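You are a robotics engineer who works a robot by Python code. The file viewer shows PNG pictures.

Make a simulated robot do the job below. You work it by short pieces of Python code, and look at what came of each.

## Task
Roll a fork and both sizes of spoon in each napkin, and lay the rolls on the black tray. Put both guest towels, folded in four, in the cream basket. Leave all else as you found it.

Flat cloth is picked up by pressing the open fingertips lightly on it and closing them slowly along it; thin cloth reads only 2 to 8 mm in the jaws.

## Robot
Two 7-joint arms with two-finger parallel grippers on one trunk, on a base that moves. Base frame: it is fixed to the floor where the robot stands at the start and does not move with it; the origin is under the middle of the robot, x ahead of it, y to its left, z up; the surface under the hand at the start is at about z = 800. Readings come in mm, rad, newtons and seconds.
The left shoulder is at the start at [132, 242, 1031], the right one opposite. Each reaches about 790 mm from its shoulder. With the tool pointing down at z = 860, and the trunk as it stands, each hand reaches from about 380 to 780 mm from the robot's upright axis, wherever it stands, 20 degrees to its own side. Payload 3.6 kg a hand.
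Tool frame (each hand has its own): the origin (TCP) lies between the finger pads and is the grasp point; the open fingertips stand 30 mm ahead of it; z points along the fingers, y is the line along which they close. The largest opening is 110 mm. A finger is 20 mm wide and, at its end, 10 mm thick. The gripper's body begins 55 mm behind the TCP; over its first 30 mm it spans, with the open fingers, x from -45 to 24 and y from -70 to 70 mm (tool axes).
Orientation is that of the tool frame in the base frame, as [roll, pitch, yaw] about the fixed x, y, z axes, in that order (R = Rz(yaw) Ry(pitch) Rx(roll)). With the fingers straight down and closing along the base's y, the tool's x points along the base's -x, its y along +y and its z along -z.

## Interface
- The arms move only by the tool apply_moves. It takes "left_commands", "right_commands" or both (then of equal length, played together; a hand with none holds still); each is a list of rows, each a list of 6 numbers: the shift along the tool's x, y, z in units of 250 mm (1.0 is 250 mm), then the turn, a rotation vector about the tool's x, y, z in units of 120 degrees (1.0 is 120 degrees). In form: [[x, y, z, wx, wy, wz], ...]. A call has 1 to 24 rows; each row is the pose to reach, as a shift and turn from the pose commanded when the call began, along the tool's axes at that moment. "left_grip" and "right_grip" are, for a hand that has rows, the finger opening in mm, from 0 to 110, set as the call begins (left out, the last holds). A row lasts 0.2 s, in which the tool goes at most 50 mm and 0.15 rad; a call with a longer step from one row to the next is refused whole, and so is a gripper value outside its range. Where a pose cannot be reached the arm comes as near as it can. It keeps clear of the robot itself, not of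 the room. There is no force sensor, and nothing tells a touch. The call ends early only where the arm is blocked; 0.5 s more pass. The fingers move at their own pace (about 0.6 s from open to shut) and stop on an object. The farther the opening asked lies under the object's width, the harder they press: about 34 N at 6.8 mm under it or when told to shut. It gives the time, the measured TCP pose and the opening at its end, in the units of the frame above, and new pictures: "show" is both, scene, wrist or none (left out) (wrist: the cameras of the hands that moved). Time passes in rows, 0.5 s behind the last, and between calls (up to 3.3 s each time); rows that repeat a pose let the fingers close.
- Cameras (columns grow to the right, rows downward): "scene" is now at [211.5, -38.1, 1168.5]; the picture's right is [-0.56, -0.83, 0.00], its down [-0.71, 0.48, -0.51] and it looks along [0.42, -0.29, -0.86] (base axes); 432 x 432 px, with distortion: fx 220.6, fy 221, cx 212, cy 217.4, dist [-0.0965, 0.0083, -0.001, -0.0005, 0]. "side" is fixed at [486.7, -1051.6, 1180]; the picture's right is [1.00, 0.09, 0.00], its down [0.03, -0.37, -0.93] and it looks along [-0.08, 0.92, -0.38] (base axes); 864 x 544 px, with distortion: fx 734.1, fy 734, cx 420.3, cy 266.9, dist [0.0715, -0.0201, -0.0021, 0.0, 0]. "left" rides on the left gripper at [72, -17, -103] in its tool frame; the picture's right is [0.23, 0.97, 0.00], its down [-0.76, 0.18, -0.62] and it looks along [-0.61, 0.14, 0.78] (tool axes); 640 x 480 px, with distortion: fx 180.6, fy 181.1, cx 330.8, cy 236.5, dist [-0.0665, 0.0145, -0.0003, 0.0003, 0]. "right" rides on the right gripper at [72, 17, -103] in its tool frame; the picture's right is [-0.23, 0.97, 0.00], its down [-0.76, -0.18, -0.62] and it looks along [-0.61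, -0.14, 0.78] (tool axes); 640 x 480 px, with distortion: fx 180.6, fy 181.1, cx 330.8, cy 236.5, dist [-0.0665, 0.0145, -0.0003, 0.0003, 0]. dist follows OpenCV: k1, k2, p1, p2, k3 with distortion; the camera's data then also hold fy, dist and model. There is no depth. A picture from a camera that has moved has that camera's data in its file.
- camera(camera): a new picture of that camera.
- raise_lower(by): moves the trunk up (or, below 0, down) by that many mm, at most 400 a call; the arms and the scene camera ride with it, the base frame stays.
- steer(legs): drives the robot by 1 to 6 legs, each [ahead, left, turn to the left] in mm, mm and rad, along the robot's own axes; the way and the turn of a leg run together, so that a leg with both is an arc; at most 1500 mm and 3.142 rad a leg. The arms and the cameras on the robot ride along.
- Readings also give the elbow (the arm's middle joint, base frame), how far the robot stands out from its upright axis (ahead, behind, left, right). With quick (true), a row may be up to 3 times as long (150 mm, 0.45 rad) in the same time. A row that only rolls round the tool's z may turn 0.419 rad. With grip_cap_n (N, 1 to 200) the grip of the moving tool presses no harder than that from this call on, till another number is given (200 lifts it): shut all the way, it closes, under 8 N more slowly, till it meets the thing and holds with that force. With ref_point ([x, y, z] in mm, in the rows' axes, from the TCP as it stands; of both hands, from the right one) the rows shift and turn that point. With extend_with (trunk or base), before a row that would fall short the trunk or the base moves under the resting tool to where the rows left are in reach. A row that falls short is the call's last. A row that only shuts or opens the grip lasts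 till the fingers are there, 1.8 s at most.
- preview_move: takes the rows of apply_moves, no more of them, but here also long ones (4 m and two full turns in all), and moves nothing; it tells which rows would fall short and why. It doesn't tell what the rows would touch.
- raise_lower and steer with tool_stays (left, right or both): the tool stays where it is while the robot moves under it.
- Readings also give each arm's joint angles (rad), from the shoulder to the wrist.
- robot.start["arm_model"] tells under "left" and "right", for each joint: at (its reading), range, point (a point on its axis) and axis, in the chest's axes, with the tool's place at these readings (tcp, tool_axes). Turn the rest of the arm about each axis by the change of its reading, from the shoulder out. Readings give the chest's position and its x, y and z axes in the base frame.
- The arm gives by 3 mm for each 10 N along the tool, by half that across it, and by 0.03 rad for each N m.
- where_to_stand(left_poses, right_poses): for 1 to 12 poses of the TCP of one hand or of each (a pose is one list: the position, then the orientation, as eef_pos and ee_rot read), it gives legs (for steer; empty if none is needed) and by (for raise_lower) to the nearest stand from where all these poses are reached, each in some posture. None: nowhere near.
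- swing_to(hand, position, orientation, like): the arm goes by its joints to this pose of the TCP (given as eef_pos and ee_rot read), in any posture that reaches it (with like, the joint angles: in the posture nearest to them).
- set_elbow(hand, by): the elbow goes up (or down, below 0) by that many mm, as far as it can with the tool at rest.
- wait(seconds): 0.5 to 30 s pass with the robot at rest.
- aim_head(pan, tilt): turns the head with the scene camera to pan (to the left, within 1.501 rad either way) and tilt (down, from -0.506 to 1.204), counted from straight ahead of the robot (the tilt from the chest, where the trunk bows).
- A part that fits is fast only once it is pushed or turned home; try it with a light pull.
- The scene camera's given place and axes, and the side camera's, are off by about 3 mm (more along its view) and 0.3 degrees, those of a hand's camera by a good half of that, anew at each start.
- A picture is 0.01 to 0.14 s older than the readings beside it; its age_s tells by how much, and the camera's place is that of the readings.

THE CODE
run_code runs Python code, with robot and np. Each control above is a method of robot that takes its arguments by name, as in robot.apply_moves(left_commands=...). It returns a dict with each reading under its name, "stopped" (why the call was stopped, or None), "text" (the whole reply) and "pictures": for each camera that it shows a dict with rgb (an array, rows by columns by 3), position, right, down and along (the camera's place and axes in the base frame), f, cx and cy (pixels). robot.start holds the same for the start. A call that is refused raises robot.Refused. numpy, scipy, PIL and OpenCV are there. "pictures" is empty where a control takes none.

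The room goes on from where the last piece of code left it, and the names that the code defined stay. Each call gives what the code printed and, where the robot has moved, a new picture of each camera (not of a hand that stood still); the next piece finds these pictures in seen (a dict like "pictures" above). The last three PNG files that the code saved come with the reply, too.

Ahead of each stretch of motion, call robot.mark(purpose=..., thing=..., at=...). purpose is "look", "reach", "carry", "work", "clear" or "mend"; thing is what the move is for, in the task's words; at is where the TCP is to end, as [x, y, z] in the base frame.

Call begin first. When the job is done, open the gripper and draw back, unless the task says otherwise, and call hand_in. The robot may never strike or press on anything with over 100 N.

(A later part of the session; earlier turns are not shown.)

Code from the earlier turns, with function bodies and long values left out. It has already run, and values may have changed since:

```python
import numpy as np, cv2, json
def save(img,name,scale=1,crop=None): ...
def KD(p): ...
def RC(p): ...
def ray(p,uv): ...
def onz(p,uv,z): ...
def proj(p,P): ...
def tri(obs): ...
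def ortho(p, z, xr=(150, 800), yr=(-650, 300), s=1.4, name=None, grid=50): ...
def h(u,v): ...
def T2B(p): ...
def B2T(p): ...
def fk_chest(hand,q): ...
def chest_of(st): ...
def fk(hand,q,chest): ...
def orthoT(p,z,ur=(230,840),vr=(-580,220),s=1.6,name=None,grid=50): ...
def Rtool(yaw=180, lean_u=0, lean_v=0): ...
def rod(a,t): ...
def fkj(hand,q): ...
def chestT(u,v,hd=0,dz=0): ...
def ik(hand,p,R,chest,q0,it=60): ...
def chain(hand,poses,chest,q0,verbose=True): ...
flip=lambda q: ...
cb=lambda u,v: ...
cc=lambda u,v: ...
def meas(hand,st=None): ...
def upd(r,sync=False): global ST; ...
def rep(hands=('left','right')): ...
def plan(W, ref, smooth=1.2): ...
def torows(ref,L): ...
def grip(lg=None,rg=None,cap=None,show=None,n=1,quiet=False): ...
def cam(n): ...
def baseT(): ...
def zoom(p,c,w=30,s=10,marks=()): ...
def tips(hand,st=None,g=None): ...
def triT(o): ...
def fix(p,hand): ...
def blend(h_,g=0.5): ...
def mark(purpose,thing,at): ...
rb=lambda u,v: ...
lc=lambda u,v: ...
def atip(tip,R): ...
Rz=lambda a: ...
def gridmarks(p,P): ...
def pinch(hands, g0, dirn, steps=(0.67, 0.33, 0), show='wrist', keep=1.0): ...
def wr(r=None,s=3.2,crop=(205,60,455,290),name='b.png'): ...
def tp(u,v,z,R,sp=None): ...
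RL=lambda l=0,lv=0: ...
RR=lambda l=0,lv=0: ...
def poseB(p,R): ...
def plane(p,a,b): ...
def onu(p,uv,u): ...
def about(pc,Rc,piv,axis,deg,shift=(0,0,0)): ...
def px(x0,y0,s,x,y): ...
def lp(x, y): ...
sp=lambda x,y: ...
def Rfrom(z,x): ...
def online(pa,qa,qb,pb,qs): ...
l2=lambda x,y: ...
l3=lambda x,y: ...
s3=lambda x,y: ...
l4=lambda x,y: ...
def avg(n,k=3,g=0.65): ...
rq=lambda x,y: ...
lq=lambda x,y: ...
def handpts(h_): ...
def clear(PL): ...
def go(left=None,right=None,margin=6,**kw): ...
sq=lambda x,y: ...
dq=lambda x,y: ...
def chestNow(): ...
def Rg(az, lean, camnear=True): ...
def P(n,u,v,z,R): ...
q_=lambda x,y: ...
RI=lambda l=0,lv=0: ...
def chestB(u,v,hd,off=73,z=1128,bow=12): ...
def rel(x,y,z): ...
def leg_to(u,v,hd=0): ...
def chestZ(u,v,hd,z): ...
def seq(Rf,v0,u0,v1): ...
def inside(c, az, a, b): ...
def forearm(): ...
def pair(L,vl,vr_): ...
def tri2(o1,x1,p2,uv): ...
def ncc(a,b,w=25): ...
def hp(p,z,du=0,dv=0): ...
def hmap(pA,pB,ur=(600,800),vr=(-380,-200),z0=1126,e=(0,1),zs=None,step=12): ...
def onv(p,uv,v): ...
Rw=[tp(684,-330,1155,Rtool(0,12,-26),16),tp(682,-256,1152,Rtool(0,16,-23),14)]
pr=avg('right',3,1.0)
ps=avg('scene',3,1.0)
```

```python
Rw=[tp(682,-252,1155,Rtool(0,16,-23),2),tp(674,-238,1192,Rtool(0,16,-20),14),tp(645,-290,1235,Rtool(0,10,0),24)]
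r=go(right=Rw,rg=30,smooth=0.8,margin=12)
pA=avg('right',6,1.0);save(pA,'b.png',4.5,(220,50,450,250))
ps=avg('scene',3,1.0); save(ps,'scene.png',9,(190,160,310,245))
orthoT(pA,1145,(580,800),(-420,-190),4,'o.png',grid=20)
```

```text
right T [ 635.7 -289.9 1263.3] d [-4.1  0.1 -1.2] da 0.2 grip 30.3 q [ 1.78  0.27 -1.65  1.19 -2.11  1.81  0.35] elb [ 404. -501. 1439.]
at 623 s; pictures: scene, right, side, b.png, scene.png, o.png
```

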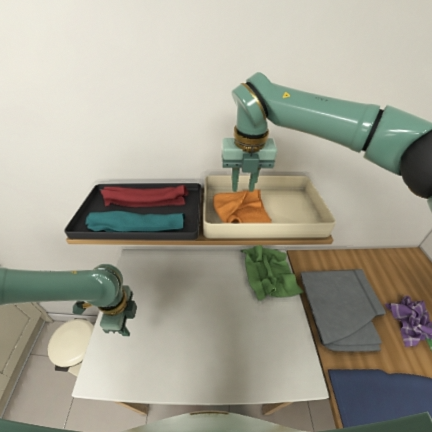

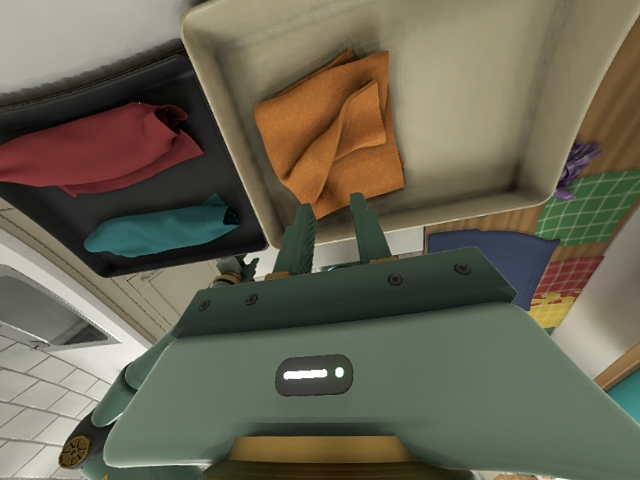

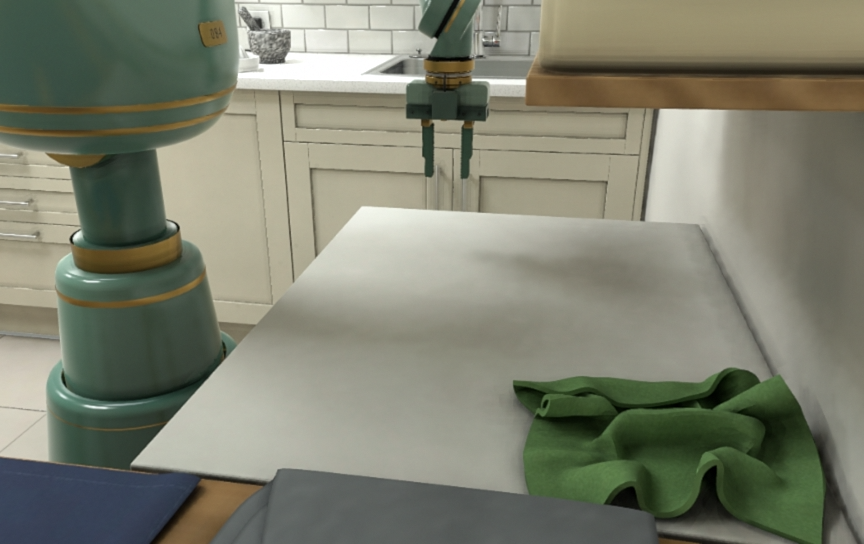

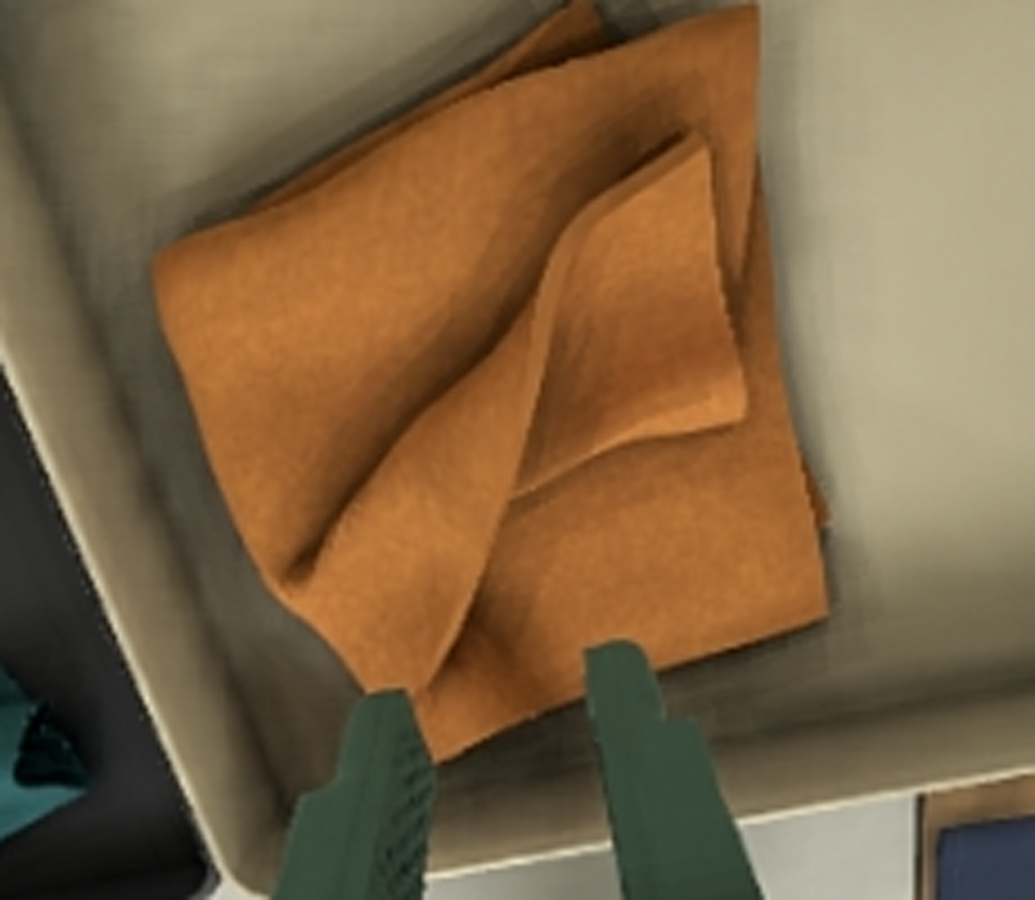

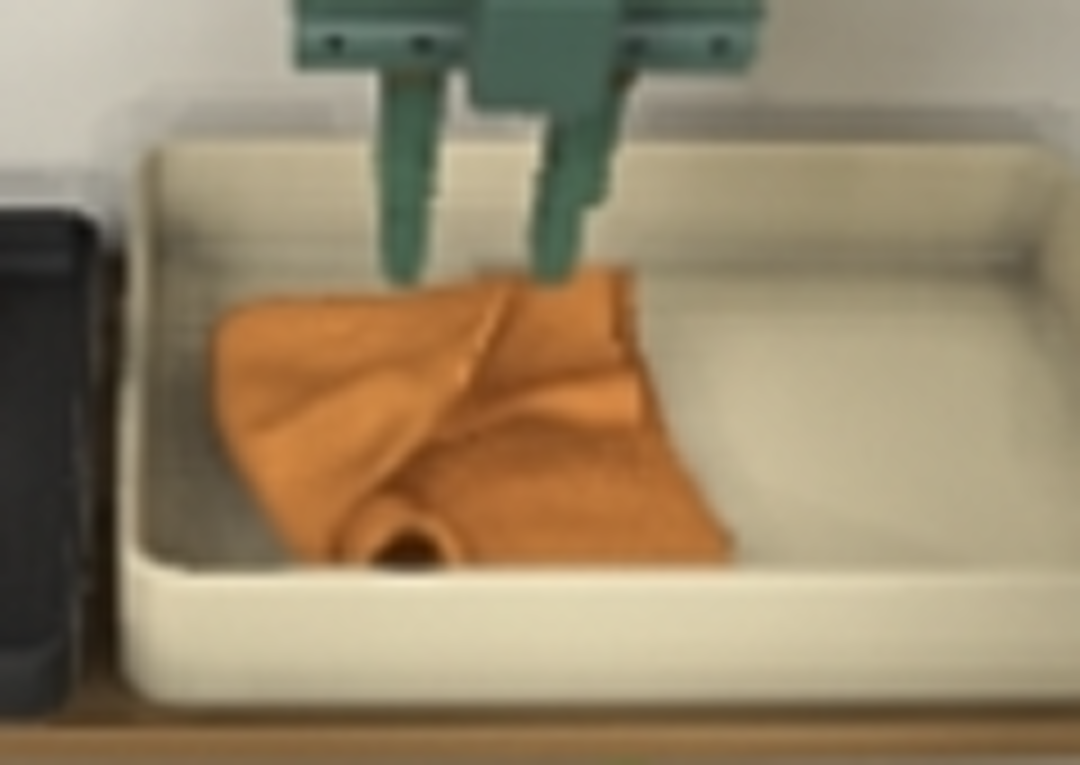

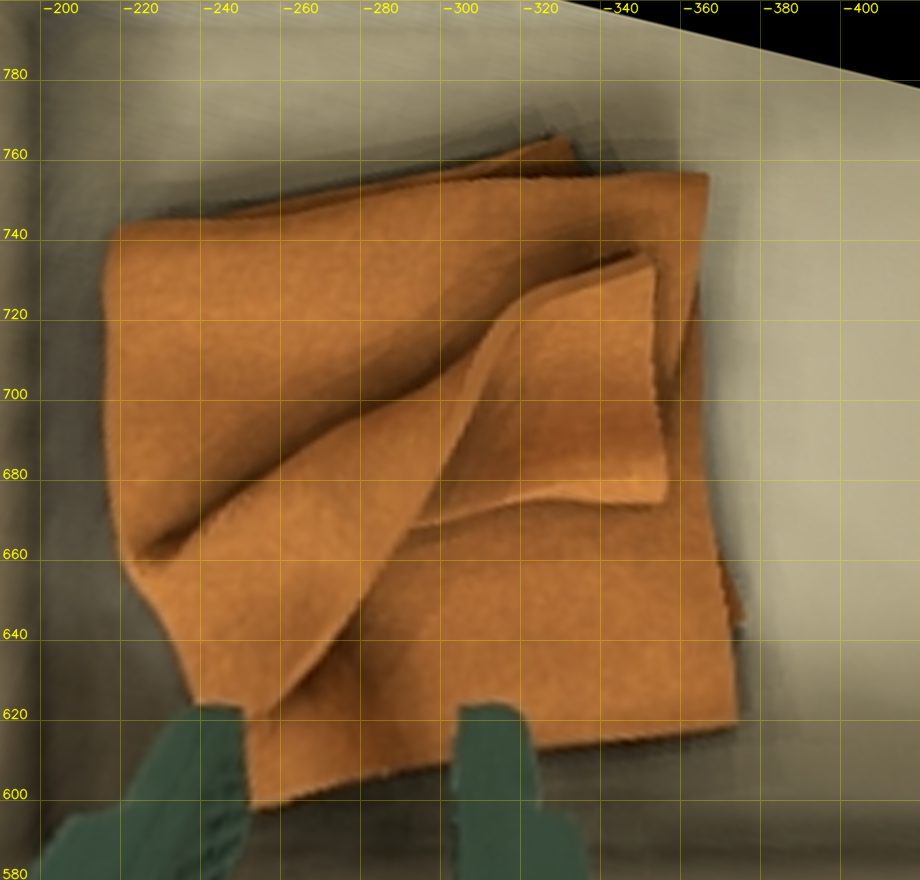

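```python
print(triT([(pA,(376.2,81.1)),(ps,(257.8,190.2))]),triT([(pA,(345.6,101.6)),(ps,(246.1,191.7))]),triT([(pA,(385.6,142.2)),(ps,(261.1,204.4))]))
mark('mend','orange guest towel',(715,-330,1185))
r=go(right=[tp(712,-335,1205,Rtool(98,12,4),26)],rg=40)
pB=avg('right',8,1.0)
hmap(pA,pB,ur=(600,780),vr=(-390,-210),e=(0.75,0.66),step=10)
save(pB,'b.png',4.5,(200,70,430,280))
orthoT(pB,1155,(580,800),(-420,-190),4,'o.png',grid=20)
```

```text
(array([ 729.3, -345.5, 1172. ]), [1.8, 1.8]) (array([ 720.4, -312.2, 1172. ]), [5.1, 5.1]) (array([ 676.1, -349.9, 1159.6]), [3.3, 3.3])
right T [ 706.  -337.3 1233.1] d [ 0.2 -0.3 -1.2] da 0.4 grip 40.5 q [ 1.74  0.22 -1.77  0.81 -1.88  1.58 -1.58] elb [ 406. -484. 1421.]
score 0.8 offset -3.0
    -220 -230 -240 -250 -260 -270 -280 -290 -300 -310 -320 -330 -340 -350 -360 -370 -380
770    .   -3    6   36   39   39   35   -3    .   -3    7    1   -3   -3    .    .    .
760    .   -3   -3   -3   -3    1   11   24   -3    0   20   15   10   -3    .    .    .
750   -3    6   12   18   21   24   24   57   28   25   24   21   16   11    .    .    .
740   17   20   20   24   25   28   26   26   26   26   42   41   29   31   32   31    .
730   18   27   28   28   27   27   26   24   21    .   49   49   45    .    .   58    .
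720   16   25   25   24   25   23   21   19   54   48   48   52   37    .   -3   -3    .
710   17   23   22   19   19   19    .   22   36   48   49   30   29   27    .   51   32
700   18   24   22   21    .   33   32   30   36   48    .    .   26   27    .    .    .
690   21   26   23   25   32   33   33   38   46   47    .   27    .    .    .    .    .
680   22   28   28   32   32   35   40   42   43   40   35   33   17   -3    .    .    .
670   23   28   35   34   35   39   41   40   38   33   35   27    9   -3    .    .    .
660   26   28   34   34   33   36   40   40   33    .   13    .   13   11    .    .    .
650   22   23   26   31   32   39   39   39    .   13   13   14   13   12   11    6    4
640   12   20   21   30   35   37   38    .    .   14   14   14   14   12   12    7    7
630    .   20   18    .   33   35   28   19   15    .   14   14   14   12   12    9    8
620    .   16    .    .    .   45   31   17    .    .    .   19   16   17   15   10    8
610    .    .    .   26   34   40   37   20   19    .    .   18   16   17   15   12    8
at 626 s; pictures: scene, right, side, b.png, o.png
```

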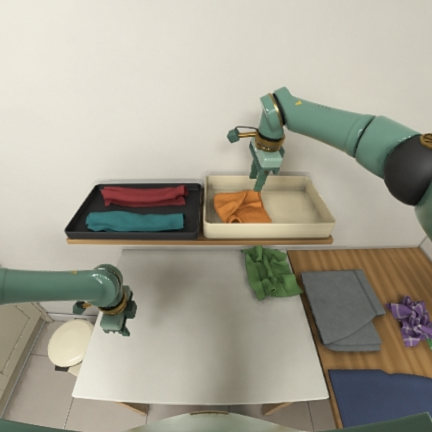

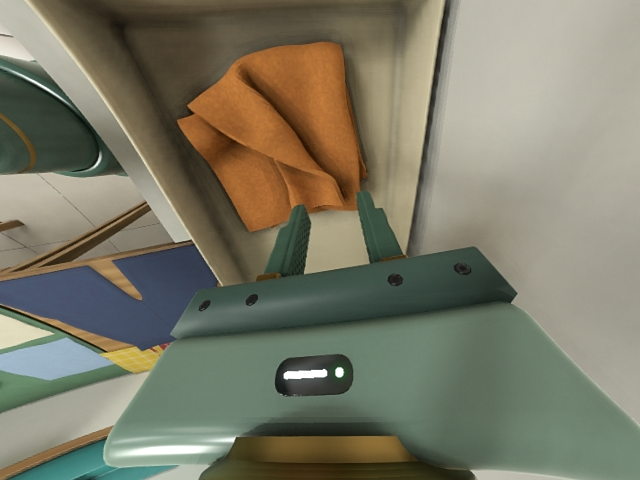

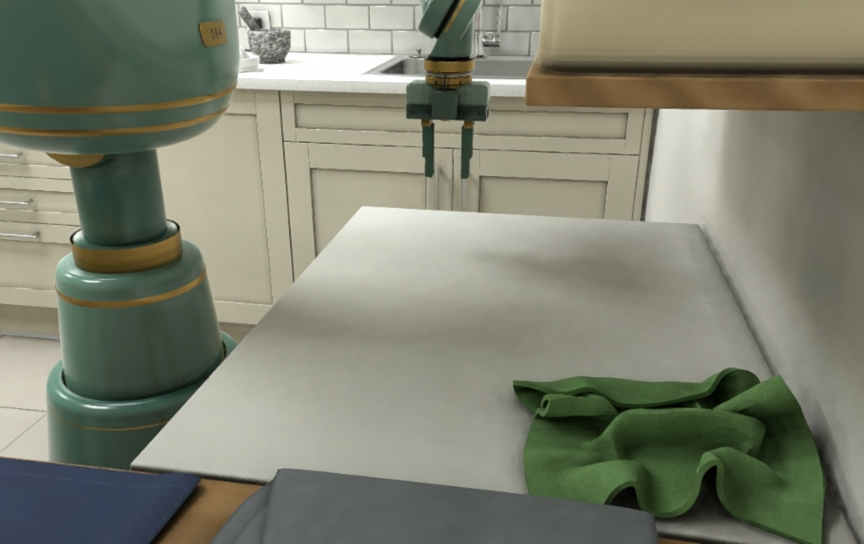

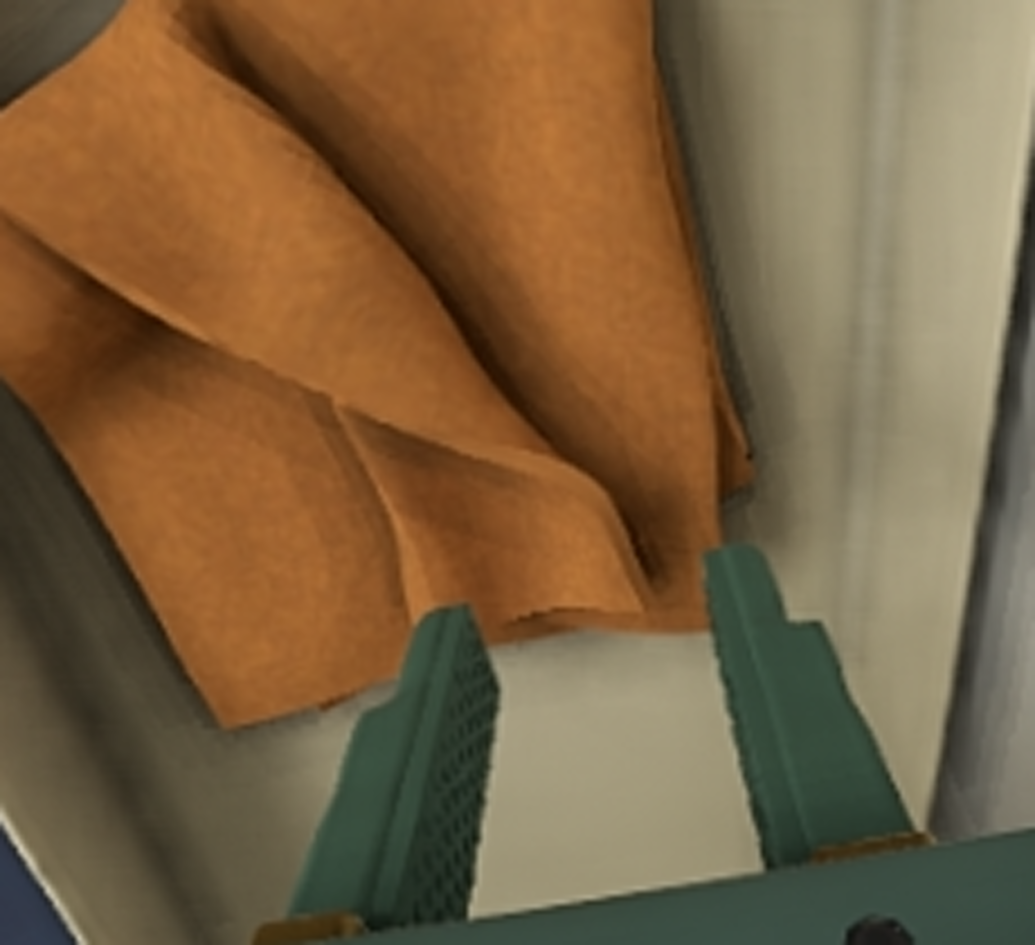

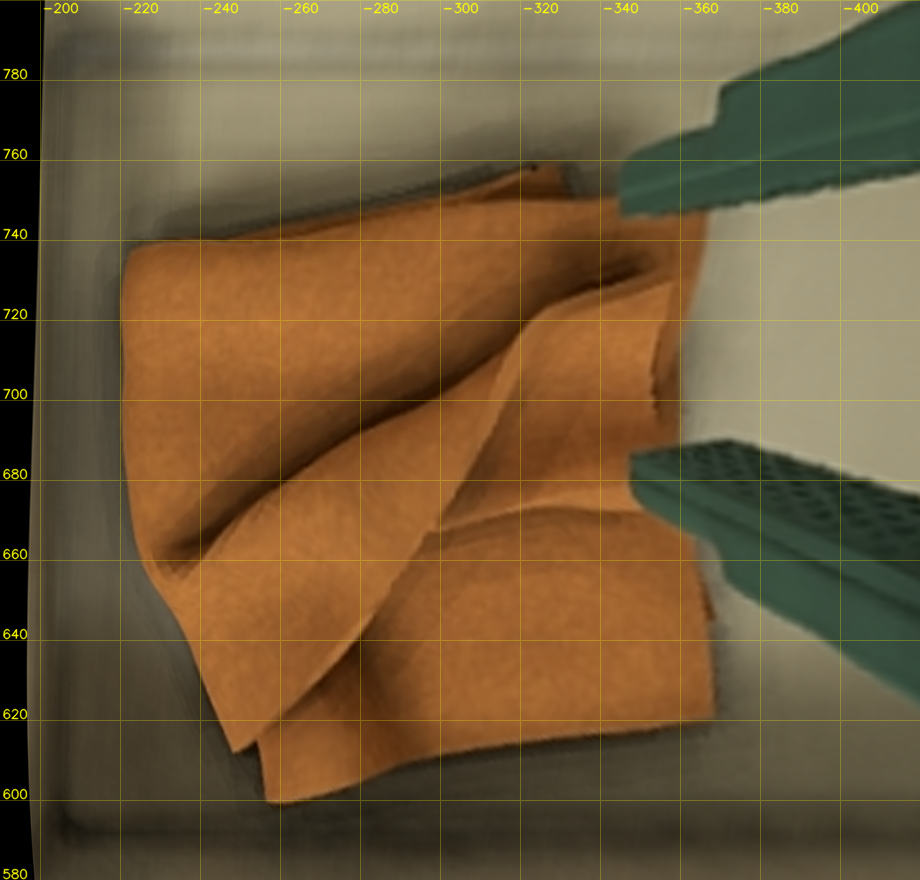

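```python
Rf=Rtool(100,10,4)
r=go(right=[tp(720,-334,1185,Rf,16),tp(720,-333,1160,Rf,10)],rg=34,smooth=0.8)
pr=avg('right',3,1.0);save(pr,'a.png',5,(230,110,430,280))
r=go(right=[tp(712,-333,1160,Rf,3)],rg=0,smooth=0.3,contact=True,hold=2)
pr=avg('right',3,1.0);save(pr,'b.png',5,(230,110,430,280))
ps=avg('scene',3,1.0); save(ps,'scene.png',9,(190,160,310,245))
```

```text
right T [ 715.4 -334.  1190.5] d [0.6 1.  1. ] da 0.2 grip 34.6 q [ 1.65  0.12 -1.78  0.62 -1.86  1.56 -1.71] elb [ 414. -457. 1393.]
right T [ 706.5 -335.1 1189.7] d [-0.3 -0.   0.2] da 0.2 grip 3.2 q [ 1.66  0.17 -1.78  0.73 -1.87  1.54 -1.64] elb [ 412. -468. 1398.]
at 629 s; pictures: scene, right, side, a.png, b.png, scene.png
```

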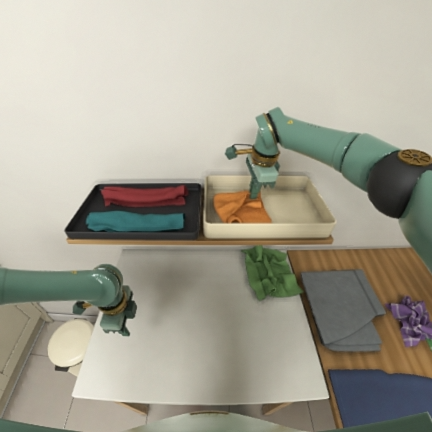

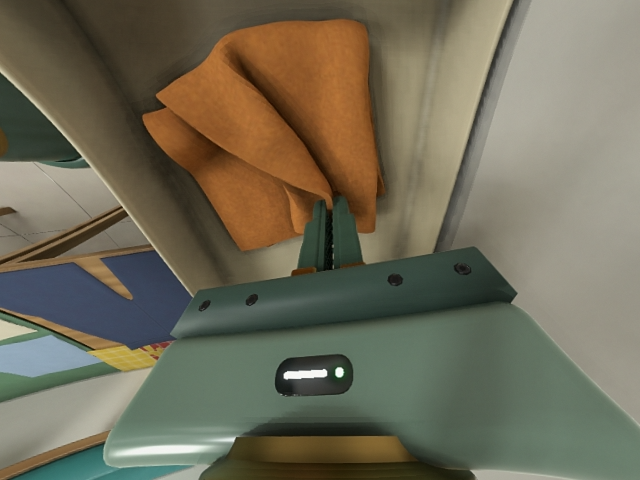

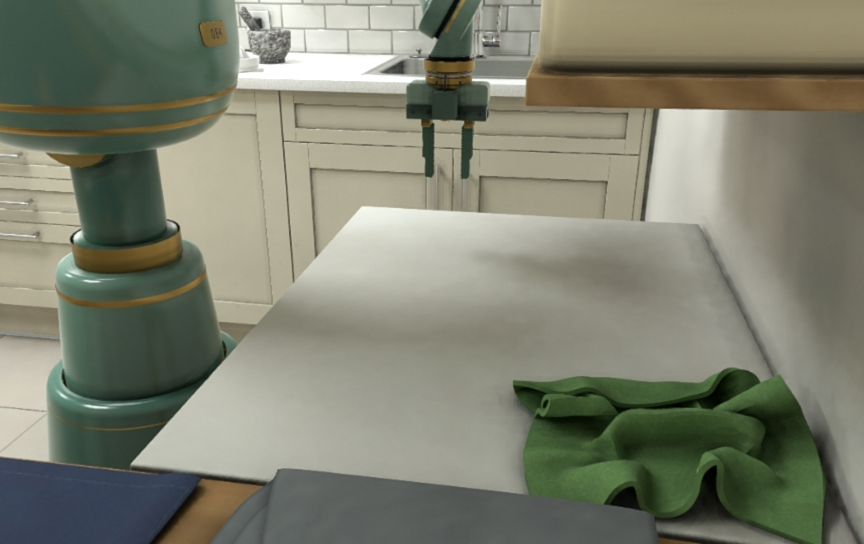

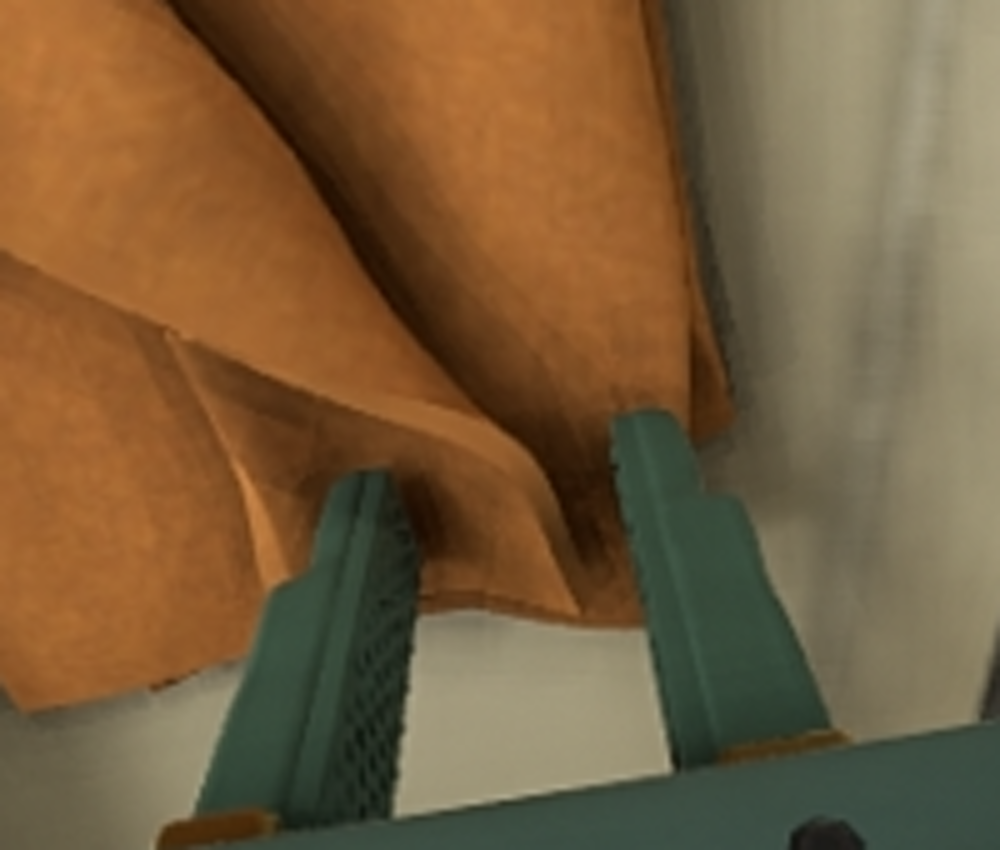

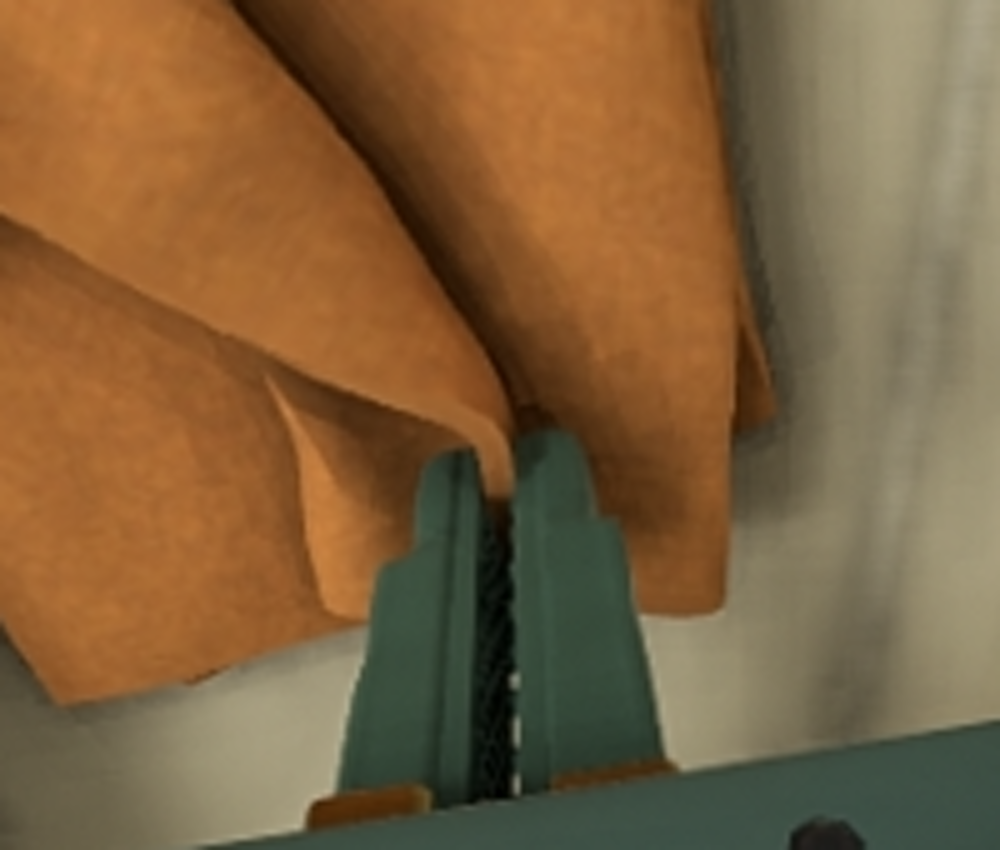

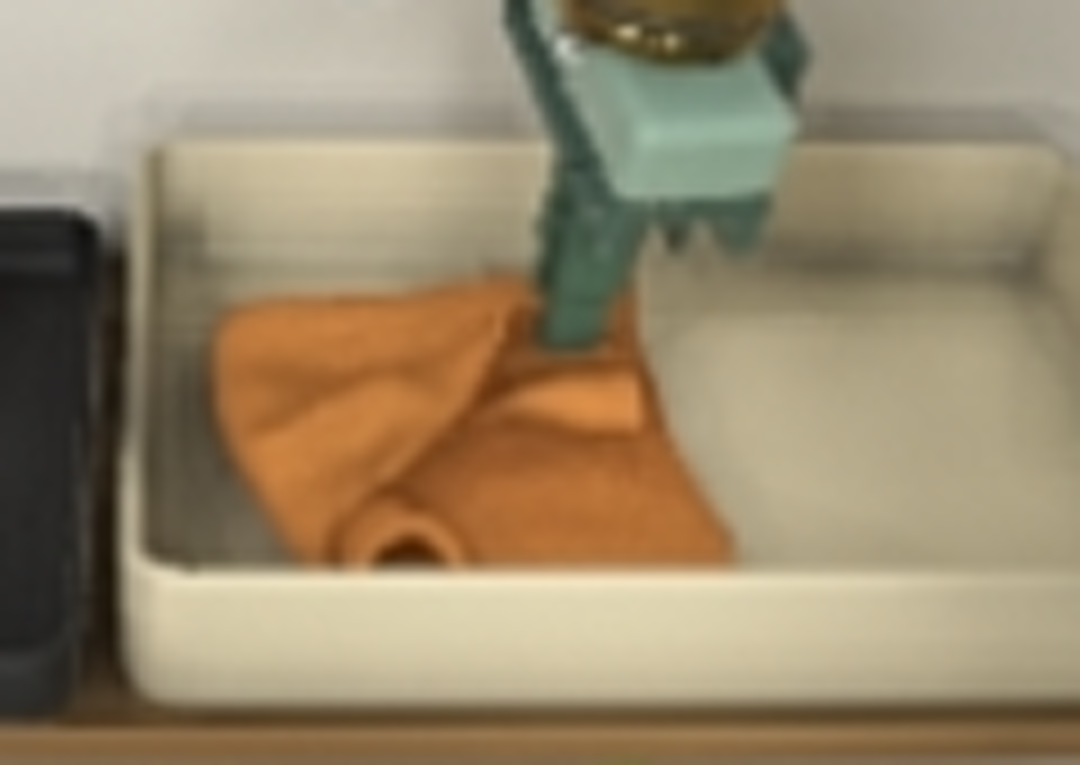

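```python
r=go(right=[tp(692,-337,1184,Rtool(99,9,4),12),tp(656,-345,1183,Rtool(97,7,3),12),tp(632,-349,1160,Rtool(95,6,2),10)],smooth=1.0)
pr=avg('right',4,1.0);save(pr,'b.png',4,(230,20,490,280))
ps=avg('scene',3,1.0); save(ps,'scene.png',9,(190,160,310,245))
orthoT(pr,1145,(570,800),(-420,-190),4,'o.png',grid=20)
```

```text
right T [ 629.6 -349.7 1190.4] d [0.8 0.3 0.6] da 0.4 grip 2.9 q [ 1.73  0.42 -1.82  1.28 -1.92  1.59 -1.29] elb [ 395. -548. 1416.]
at 631 s; pictures: scene, right, side, b.png, scene.png, o.png
```

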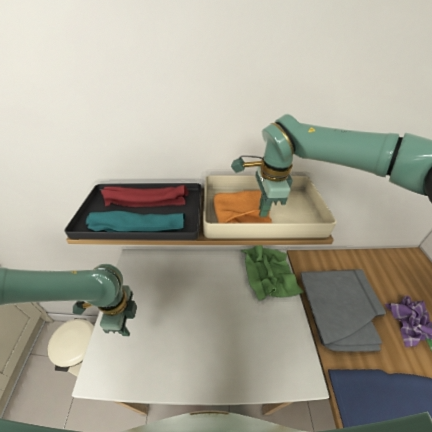

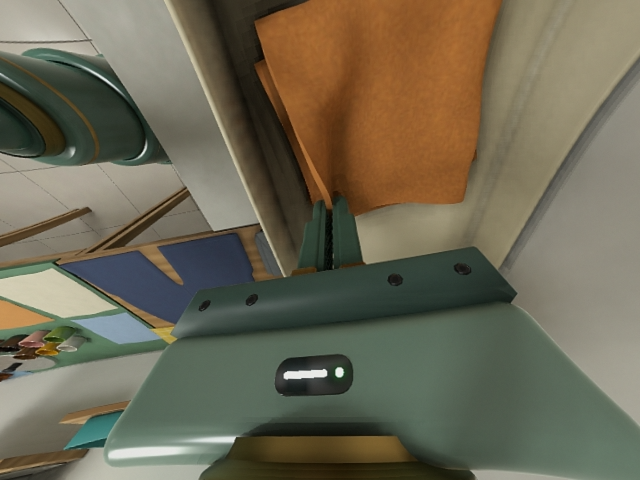

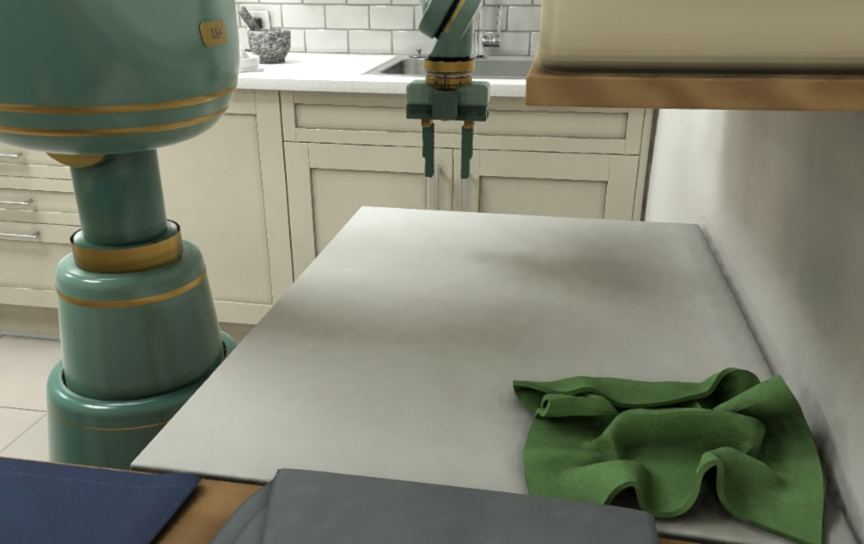

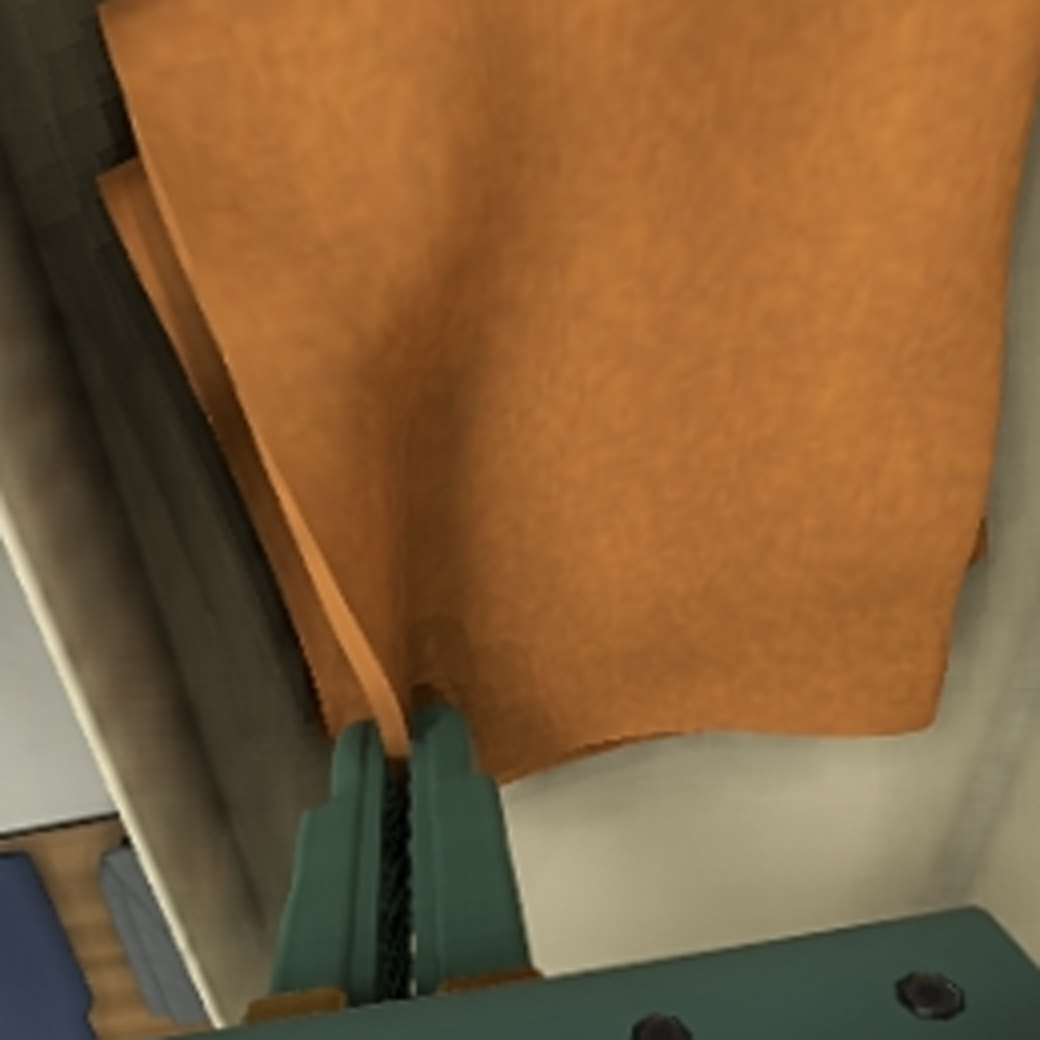

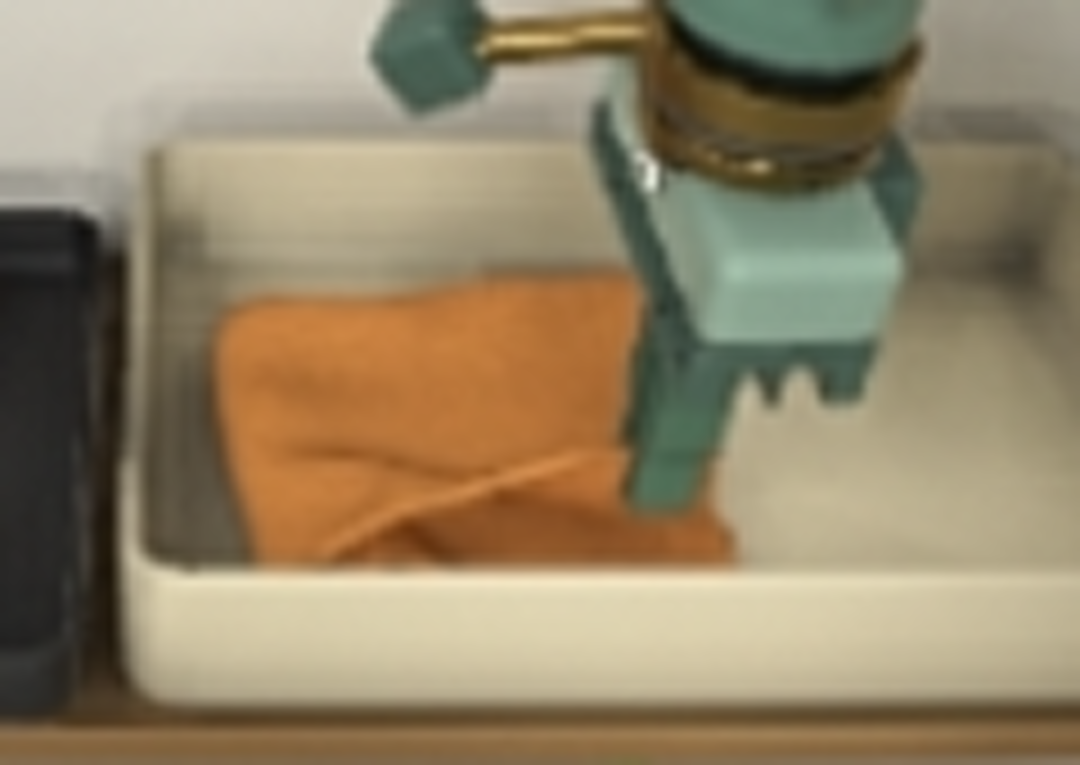

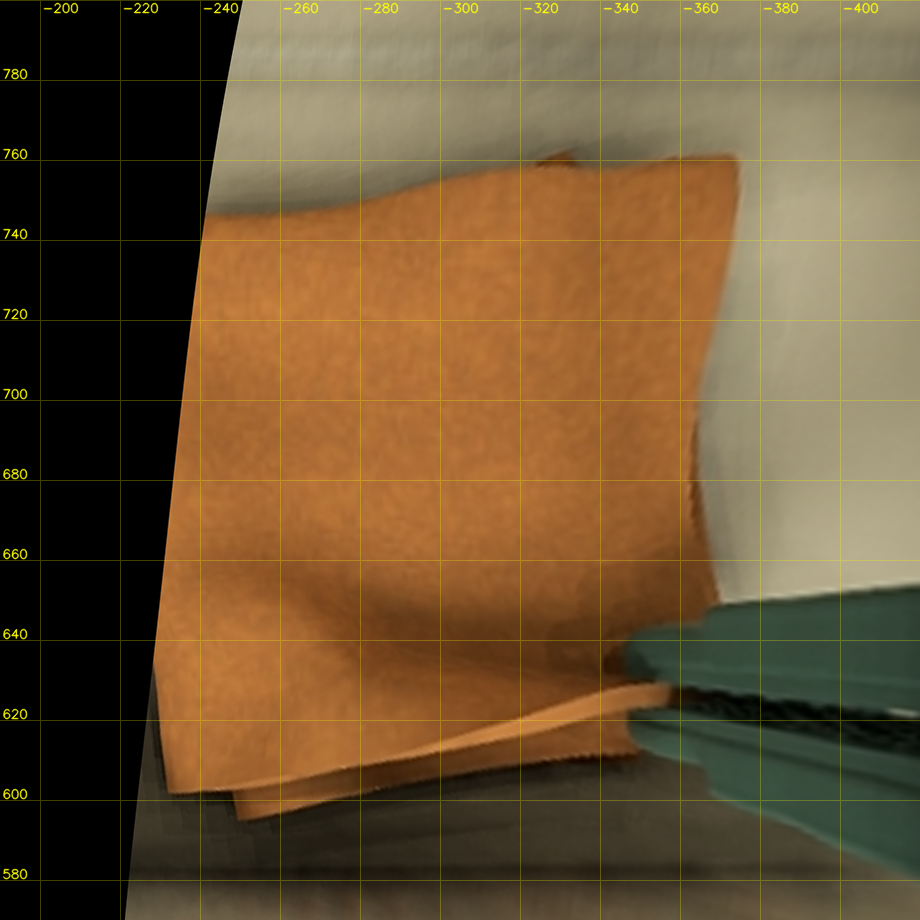

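```python
Rf=Rtool(95,7,2)
r=go(right=[tp(622,-351,1150,Rf,7)],smooth=0.6,quiet=True)
mark('clear','orange guest towel',(650,-335,1240))
r=go(right=[tp(619,-352,1152,Rf,2),tp(617,-362,1190,Rf,14),tp(655,-335,1215,Rtool(92,7,2),22)],rg=20,smooth=0.8)
pA=avg('right',8,1.0);save(pA,'b.png',4.5,(240,40,470,250))
ps=avg('scene',3,1.0); save(ps,'scene.png',9,(190,160,310,245))
orthoT(pA,1145,(570,800),(-420,-190),4,'o.png',grid=20)
```

```text
right T [ 649.2 -337.4 1246.7] d [-2.2 -1.4  1.9] da 0.2 grip 19.9 q [ 1.82  0.34 -1.79  1.12 -1.9   1.71 -1.35] elb [ 399. -522. 1437.]
at 634 s; pictures: scene, right, side, b.png, scene.png, o.png
```

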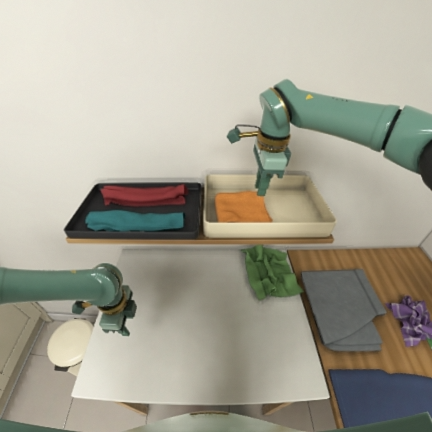

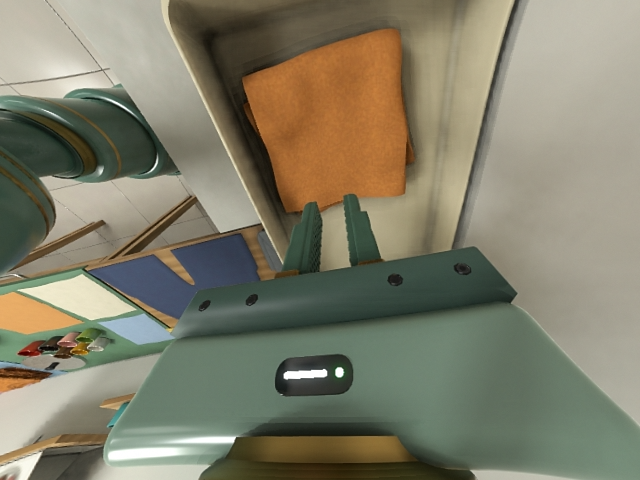

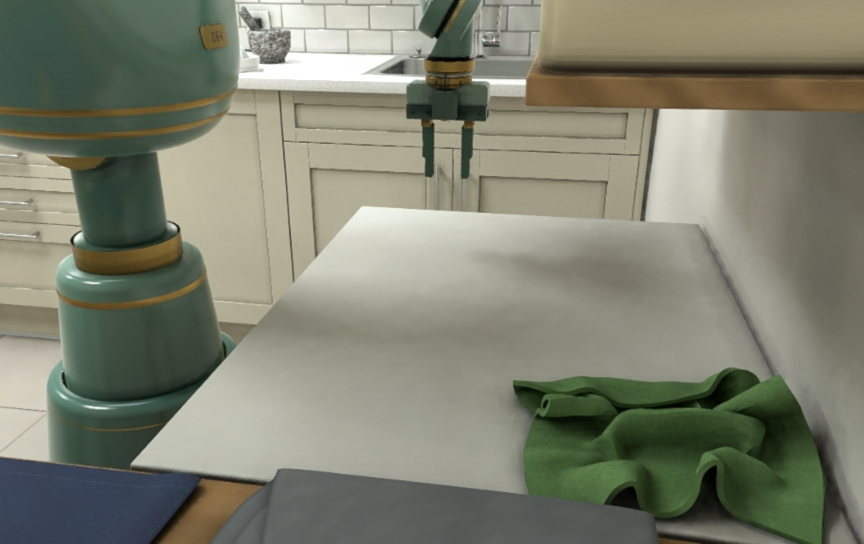

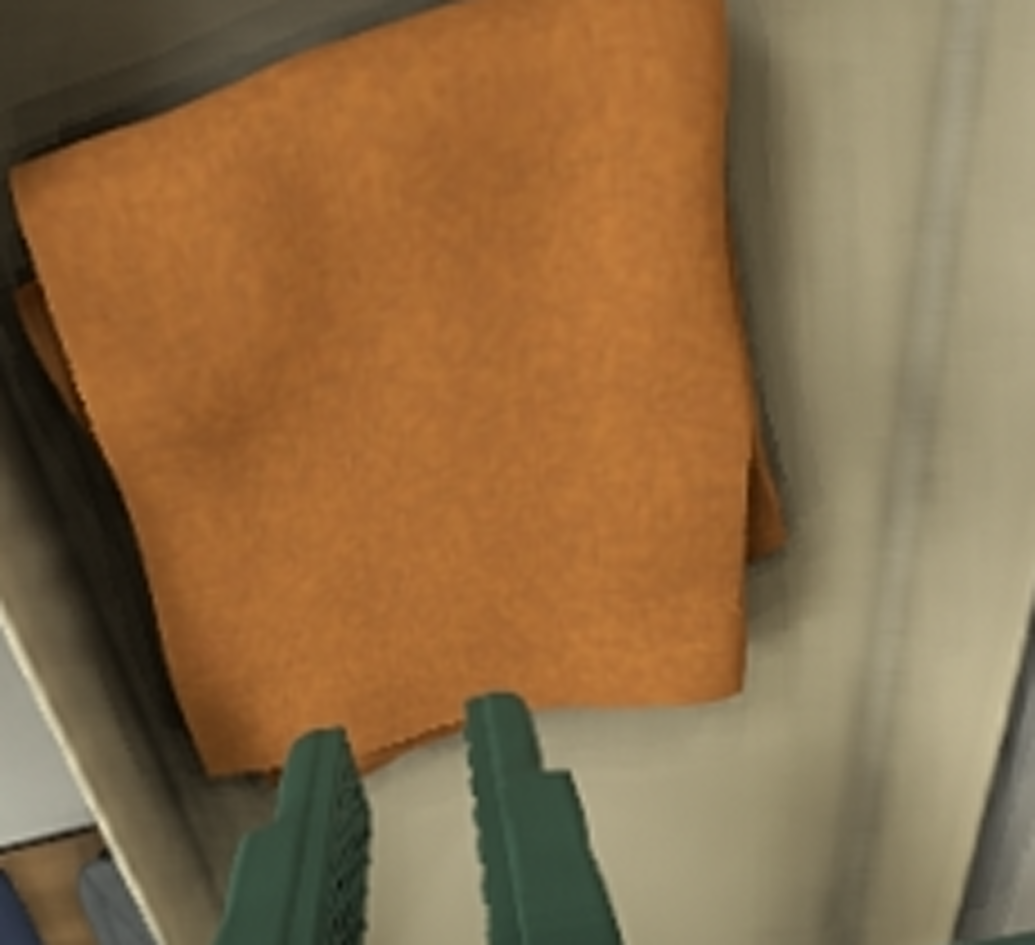

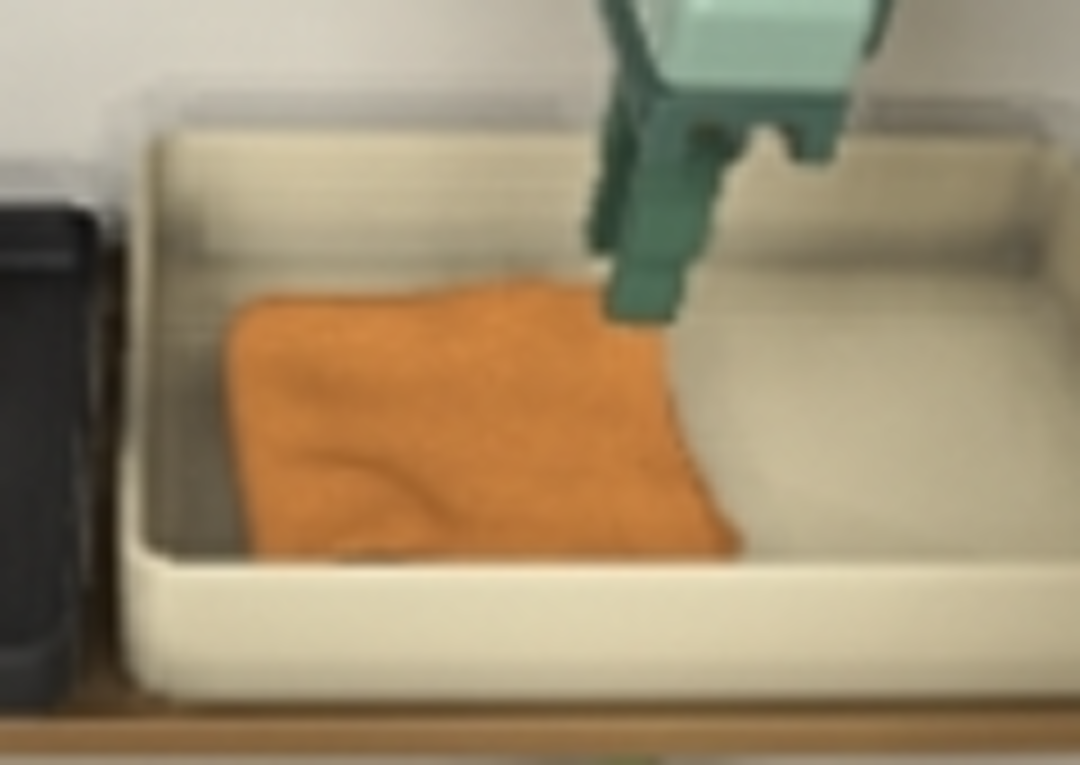

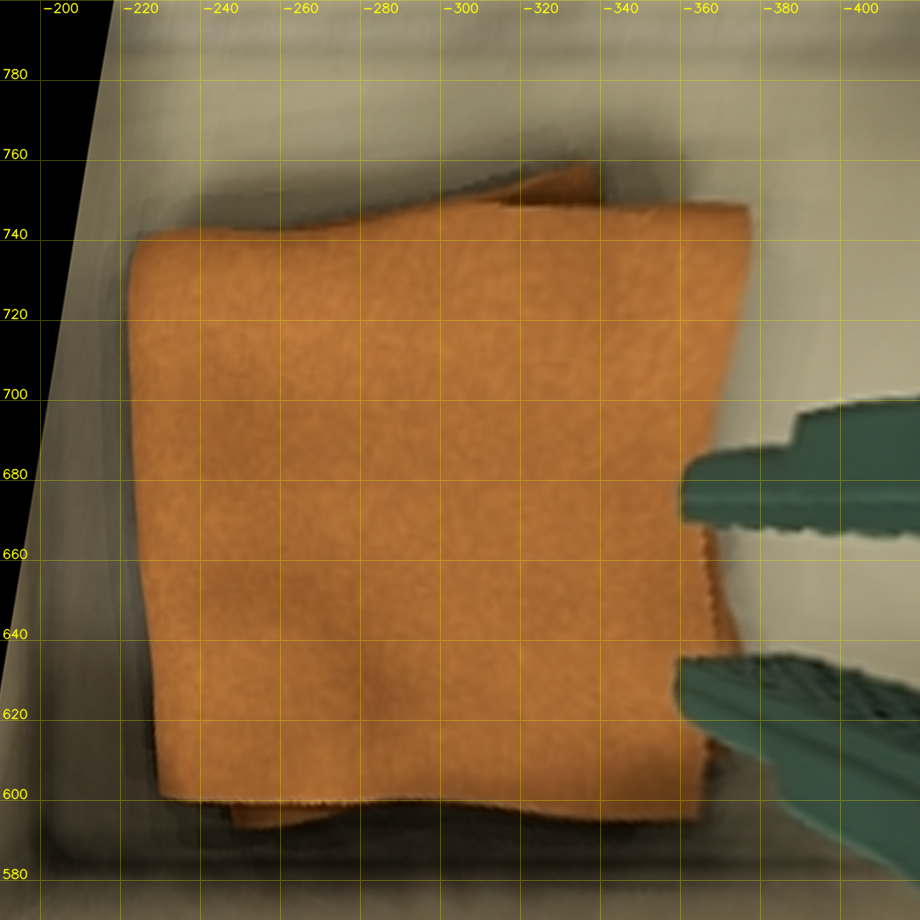

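```python
Rs=Rtool(90,0.5,4)
mark('carry','orange guest towel',(672,-296,1167))
r=go(right=[tp(672,-314,1165,Rs,22),tp(672,-313,1136.5,Rs,9)],rg=56,smooth=0.8)
r=go(right=[tp(674,-295,1136.5,Rs,5)],contact=True,smooth=0.6)
mark('clear','orange guest towel',(590,-330,1245))
r=go(right=[tp(674,-296,1160,Rs,12),tp(668,-310,1210,Rtool(90,4,2),22)],smooth=0.8,quiet=True)
pA=avg('right',8,1.0)
r=go(right=[tp(590,-325,1218,Rtool(90,8,2),34)])
pB=avg('right',8,1.0)
hmap(pA,pB,ur=(580,780),vr=(-380,-190))
orthoT(pA,1143,(570,800),(-420,-190),4,'o.png',grid=20)
ps=avg('scene',3,1.0); save(ps,'scene.png',9,(190,160,310,245))
```

```text
right T [ 672.9 -314.9 1170.1] d [1.1 0.1 3.7] da 0.3 grip 56.1 q [ 1.64  0.13 -1.8   0.72 -1.84  1.69 -1.52] elb [ 413. -459. 1389.]
right T [ 676.7 -299.8 1169.6] d [ 3.  -2.7  3.2] da 0.4 grip 56.0 q [ 1.63  0.06 -1.8   0.62 -1.83  1.7  -1.54] elb [ 414. -438. 1384.]
right T [ 589.  -324.1 1247.1] d [ 3.1  1.9 -0.6] da 0.2 grip 56.1 q [ 1.86  0.46 -1.78  1.5  -1.94  1.67 -1.05] elb [ 384. -562. 1450.]
score 0.88 offset -0.75
    -200 -210 -220 -230 -240 -250 -260 -270 -280 -290 -300 -310 -320 -330 -340 -350 -360 -370
770    .    .    .    .   20    4    6    7    .    .    8    .    .    .    .    .    .    .
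758    .    .    .    .   53   11   11   33   14   12   25    .    .    .    .   24   42   42
746    .    .   19   20   19   14   18   18   20   23   25   26   26   26   25   25    .    .
734   23   23   24   25   25   26   26   25   24   24   25   26   27   28    .    .    .    .
722   31   32   26   25   25   24   24   23   22   21   21   22   22    .    .    .    .    .
710   -3    8   23   23   21   20   19   19   19   19   19   20    .    .    .    .    .    .
698   -3   14   24   22   20   18   18   18   18   18   18   19   18   19    .    .    .    .
686    0   20   24   23   20   19   18   18   18   18   18   19   19   19   19   28   33   31
674    4   20   24   23   21   19   18   18   19   19   19   19   20   19   27   25   15    .
662    5   21   24   23   21   20   19   19   18   19   19   19   20   20   28   28    .    .
650   -3   21   24   25   25   23   21   19   19   19   19   20   20   21   34    .    .    .
638   -3   -1   25   26   27   27   24   21   20   20   20   21   21   21   46    .    .    .
626   -3    2   24   27   28   29   28   24   21   21   21   21    .    .    .   18    .    .
614   -3   10   25   29   31   32   29   25   22   22   22   22    .    .    .    .    .    .
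602   10   21   26   28   28    .    .   24   22   22   23   23   22   20    .    .    .    .
590   11   13    .    .   26   26   -3    .    .    .   45   43   41   19    .    .    .    .
at 640 s; pictures: scene, right, side, o.png, scene.png
```

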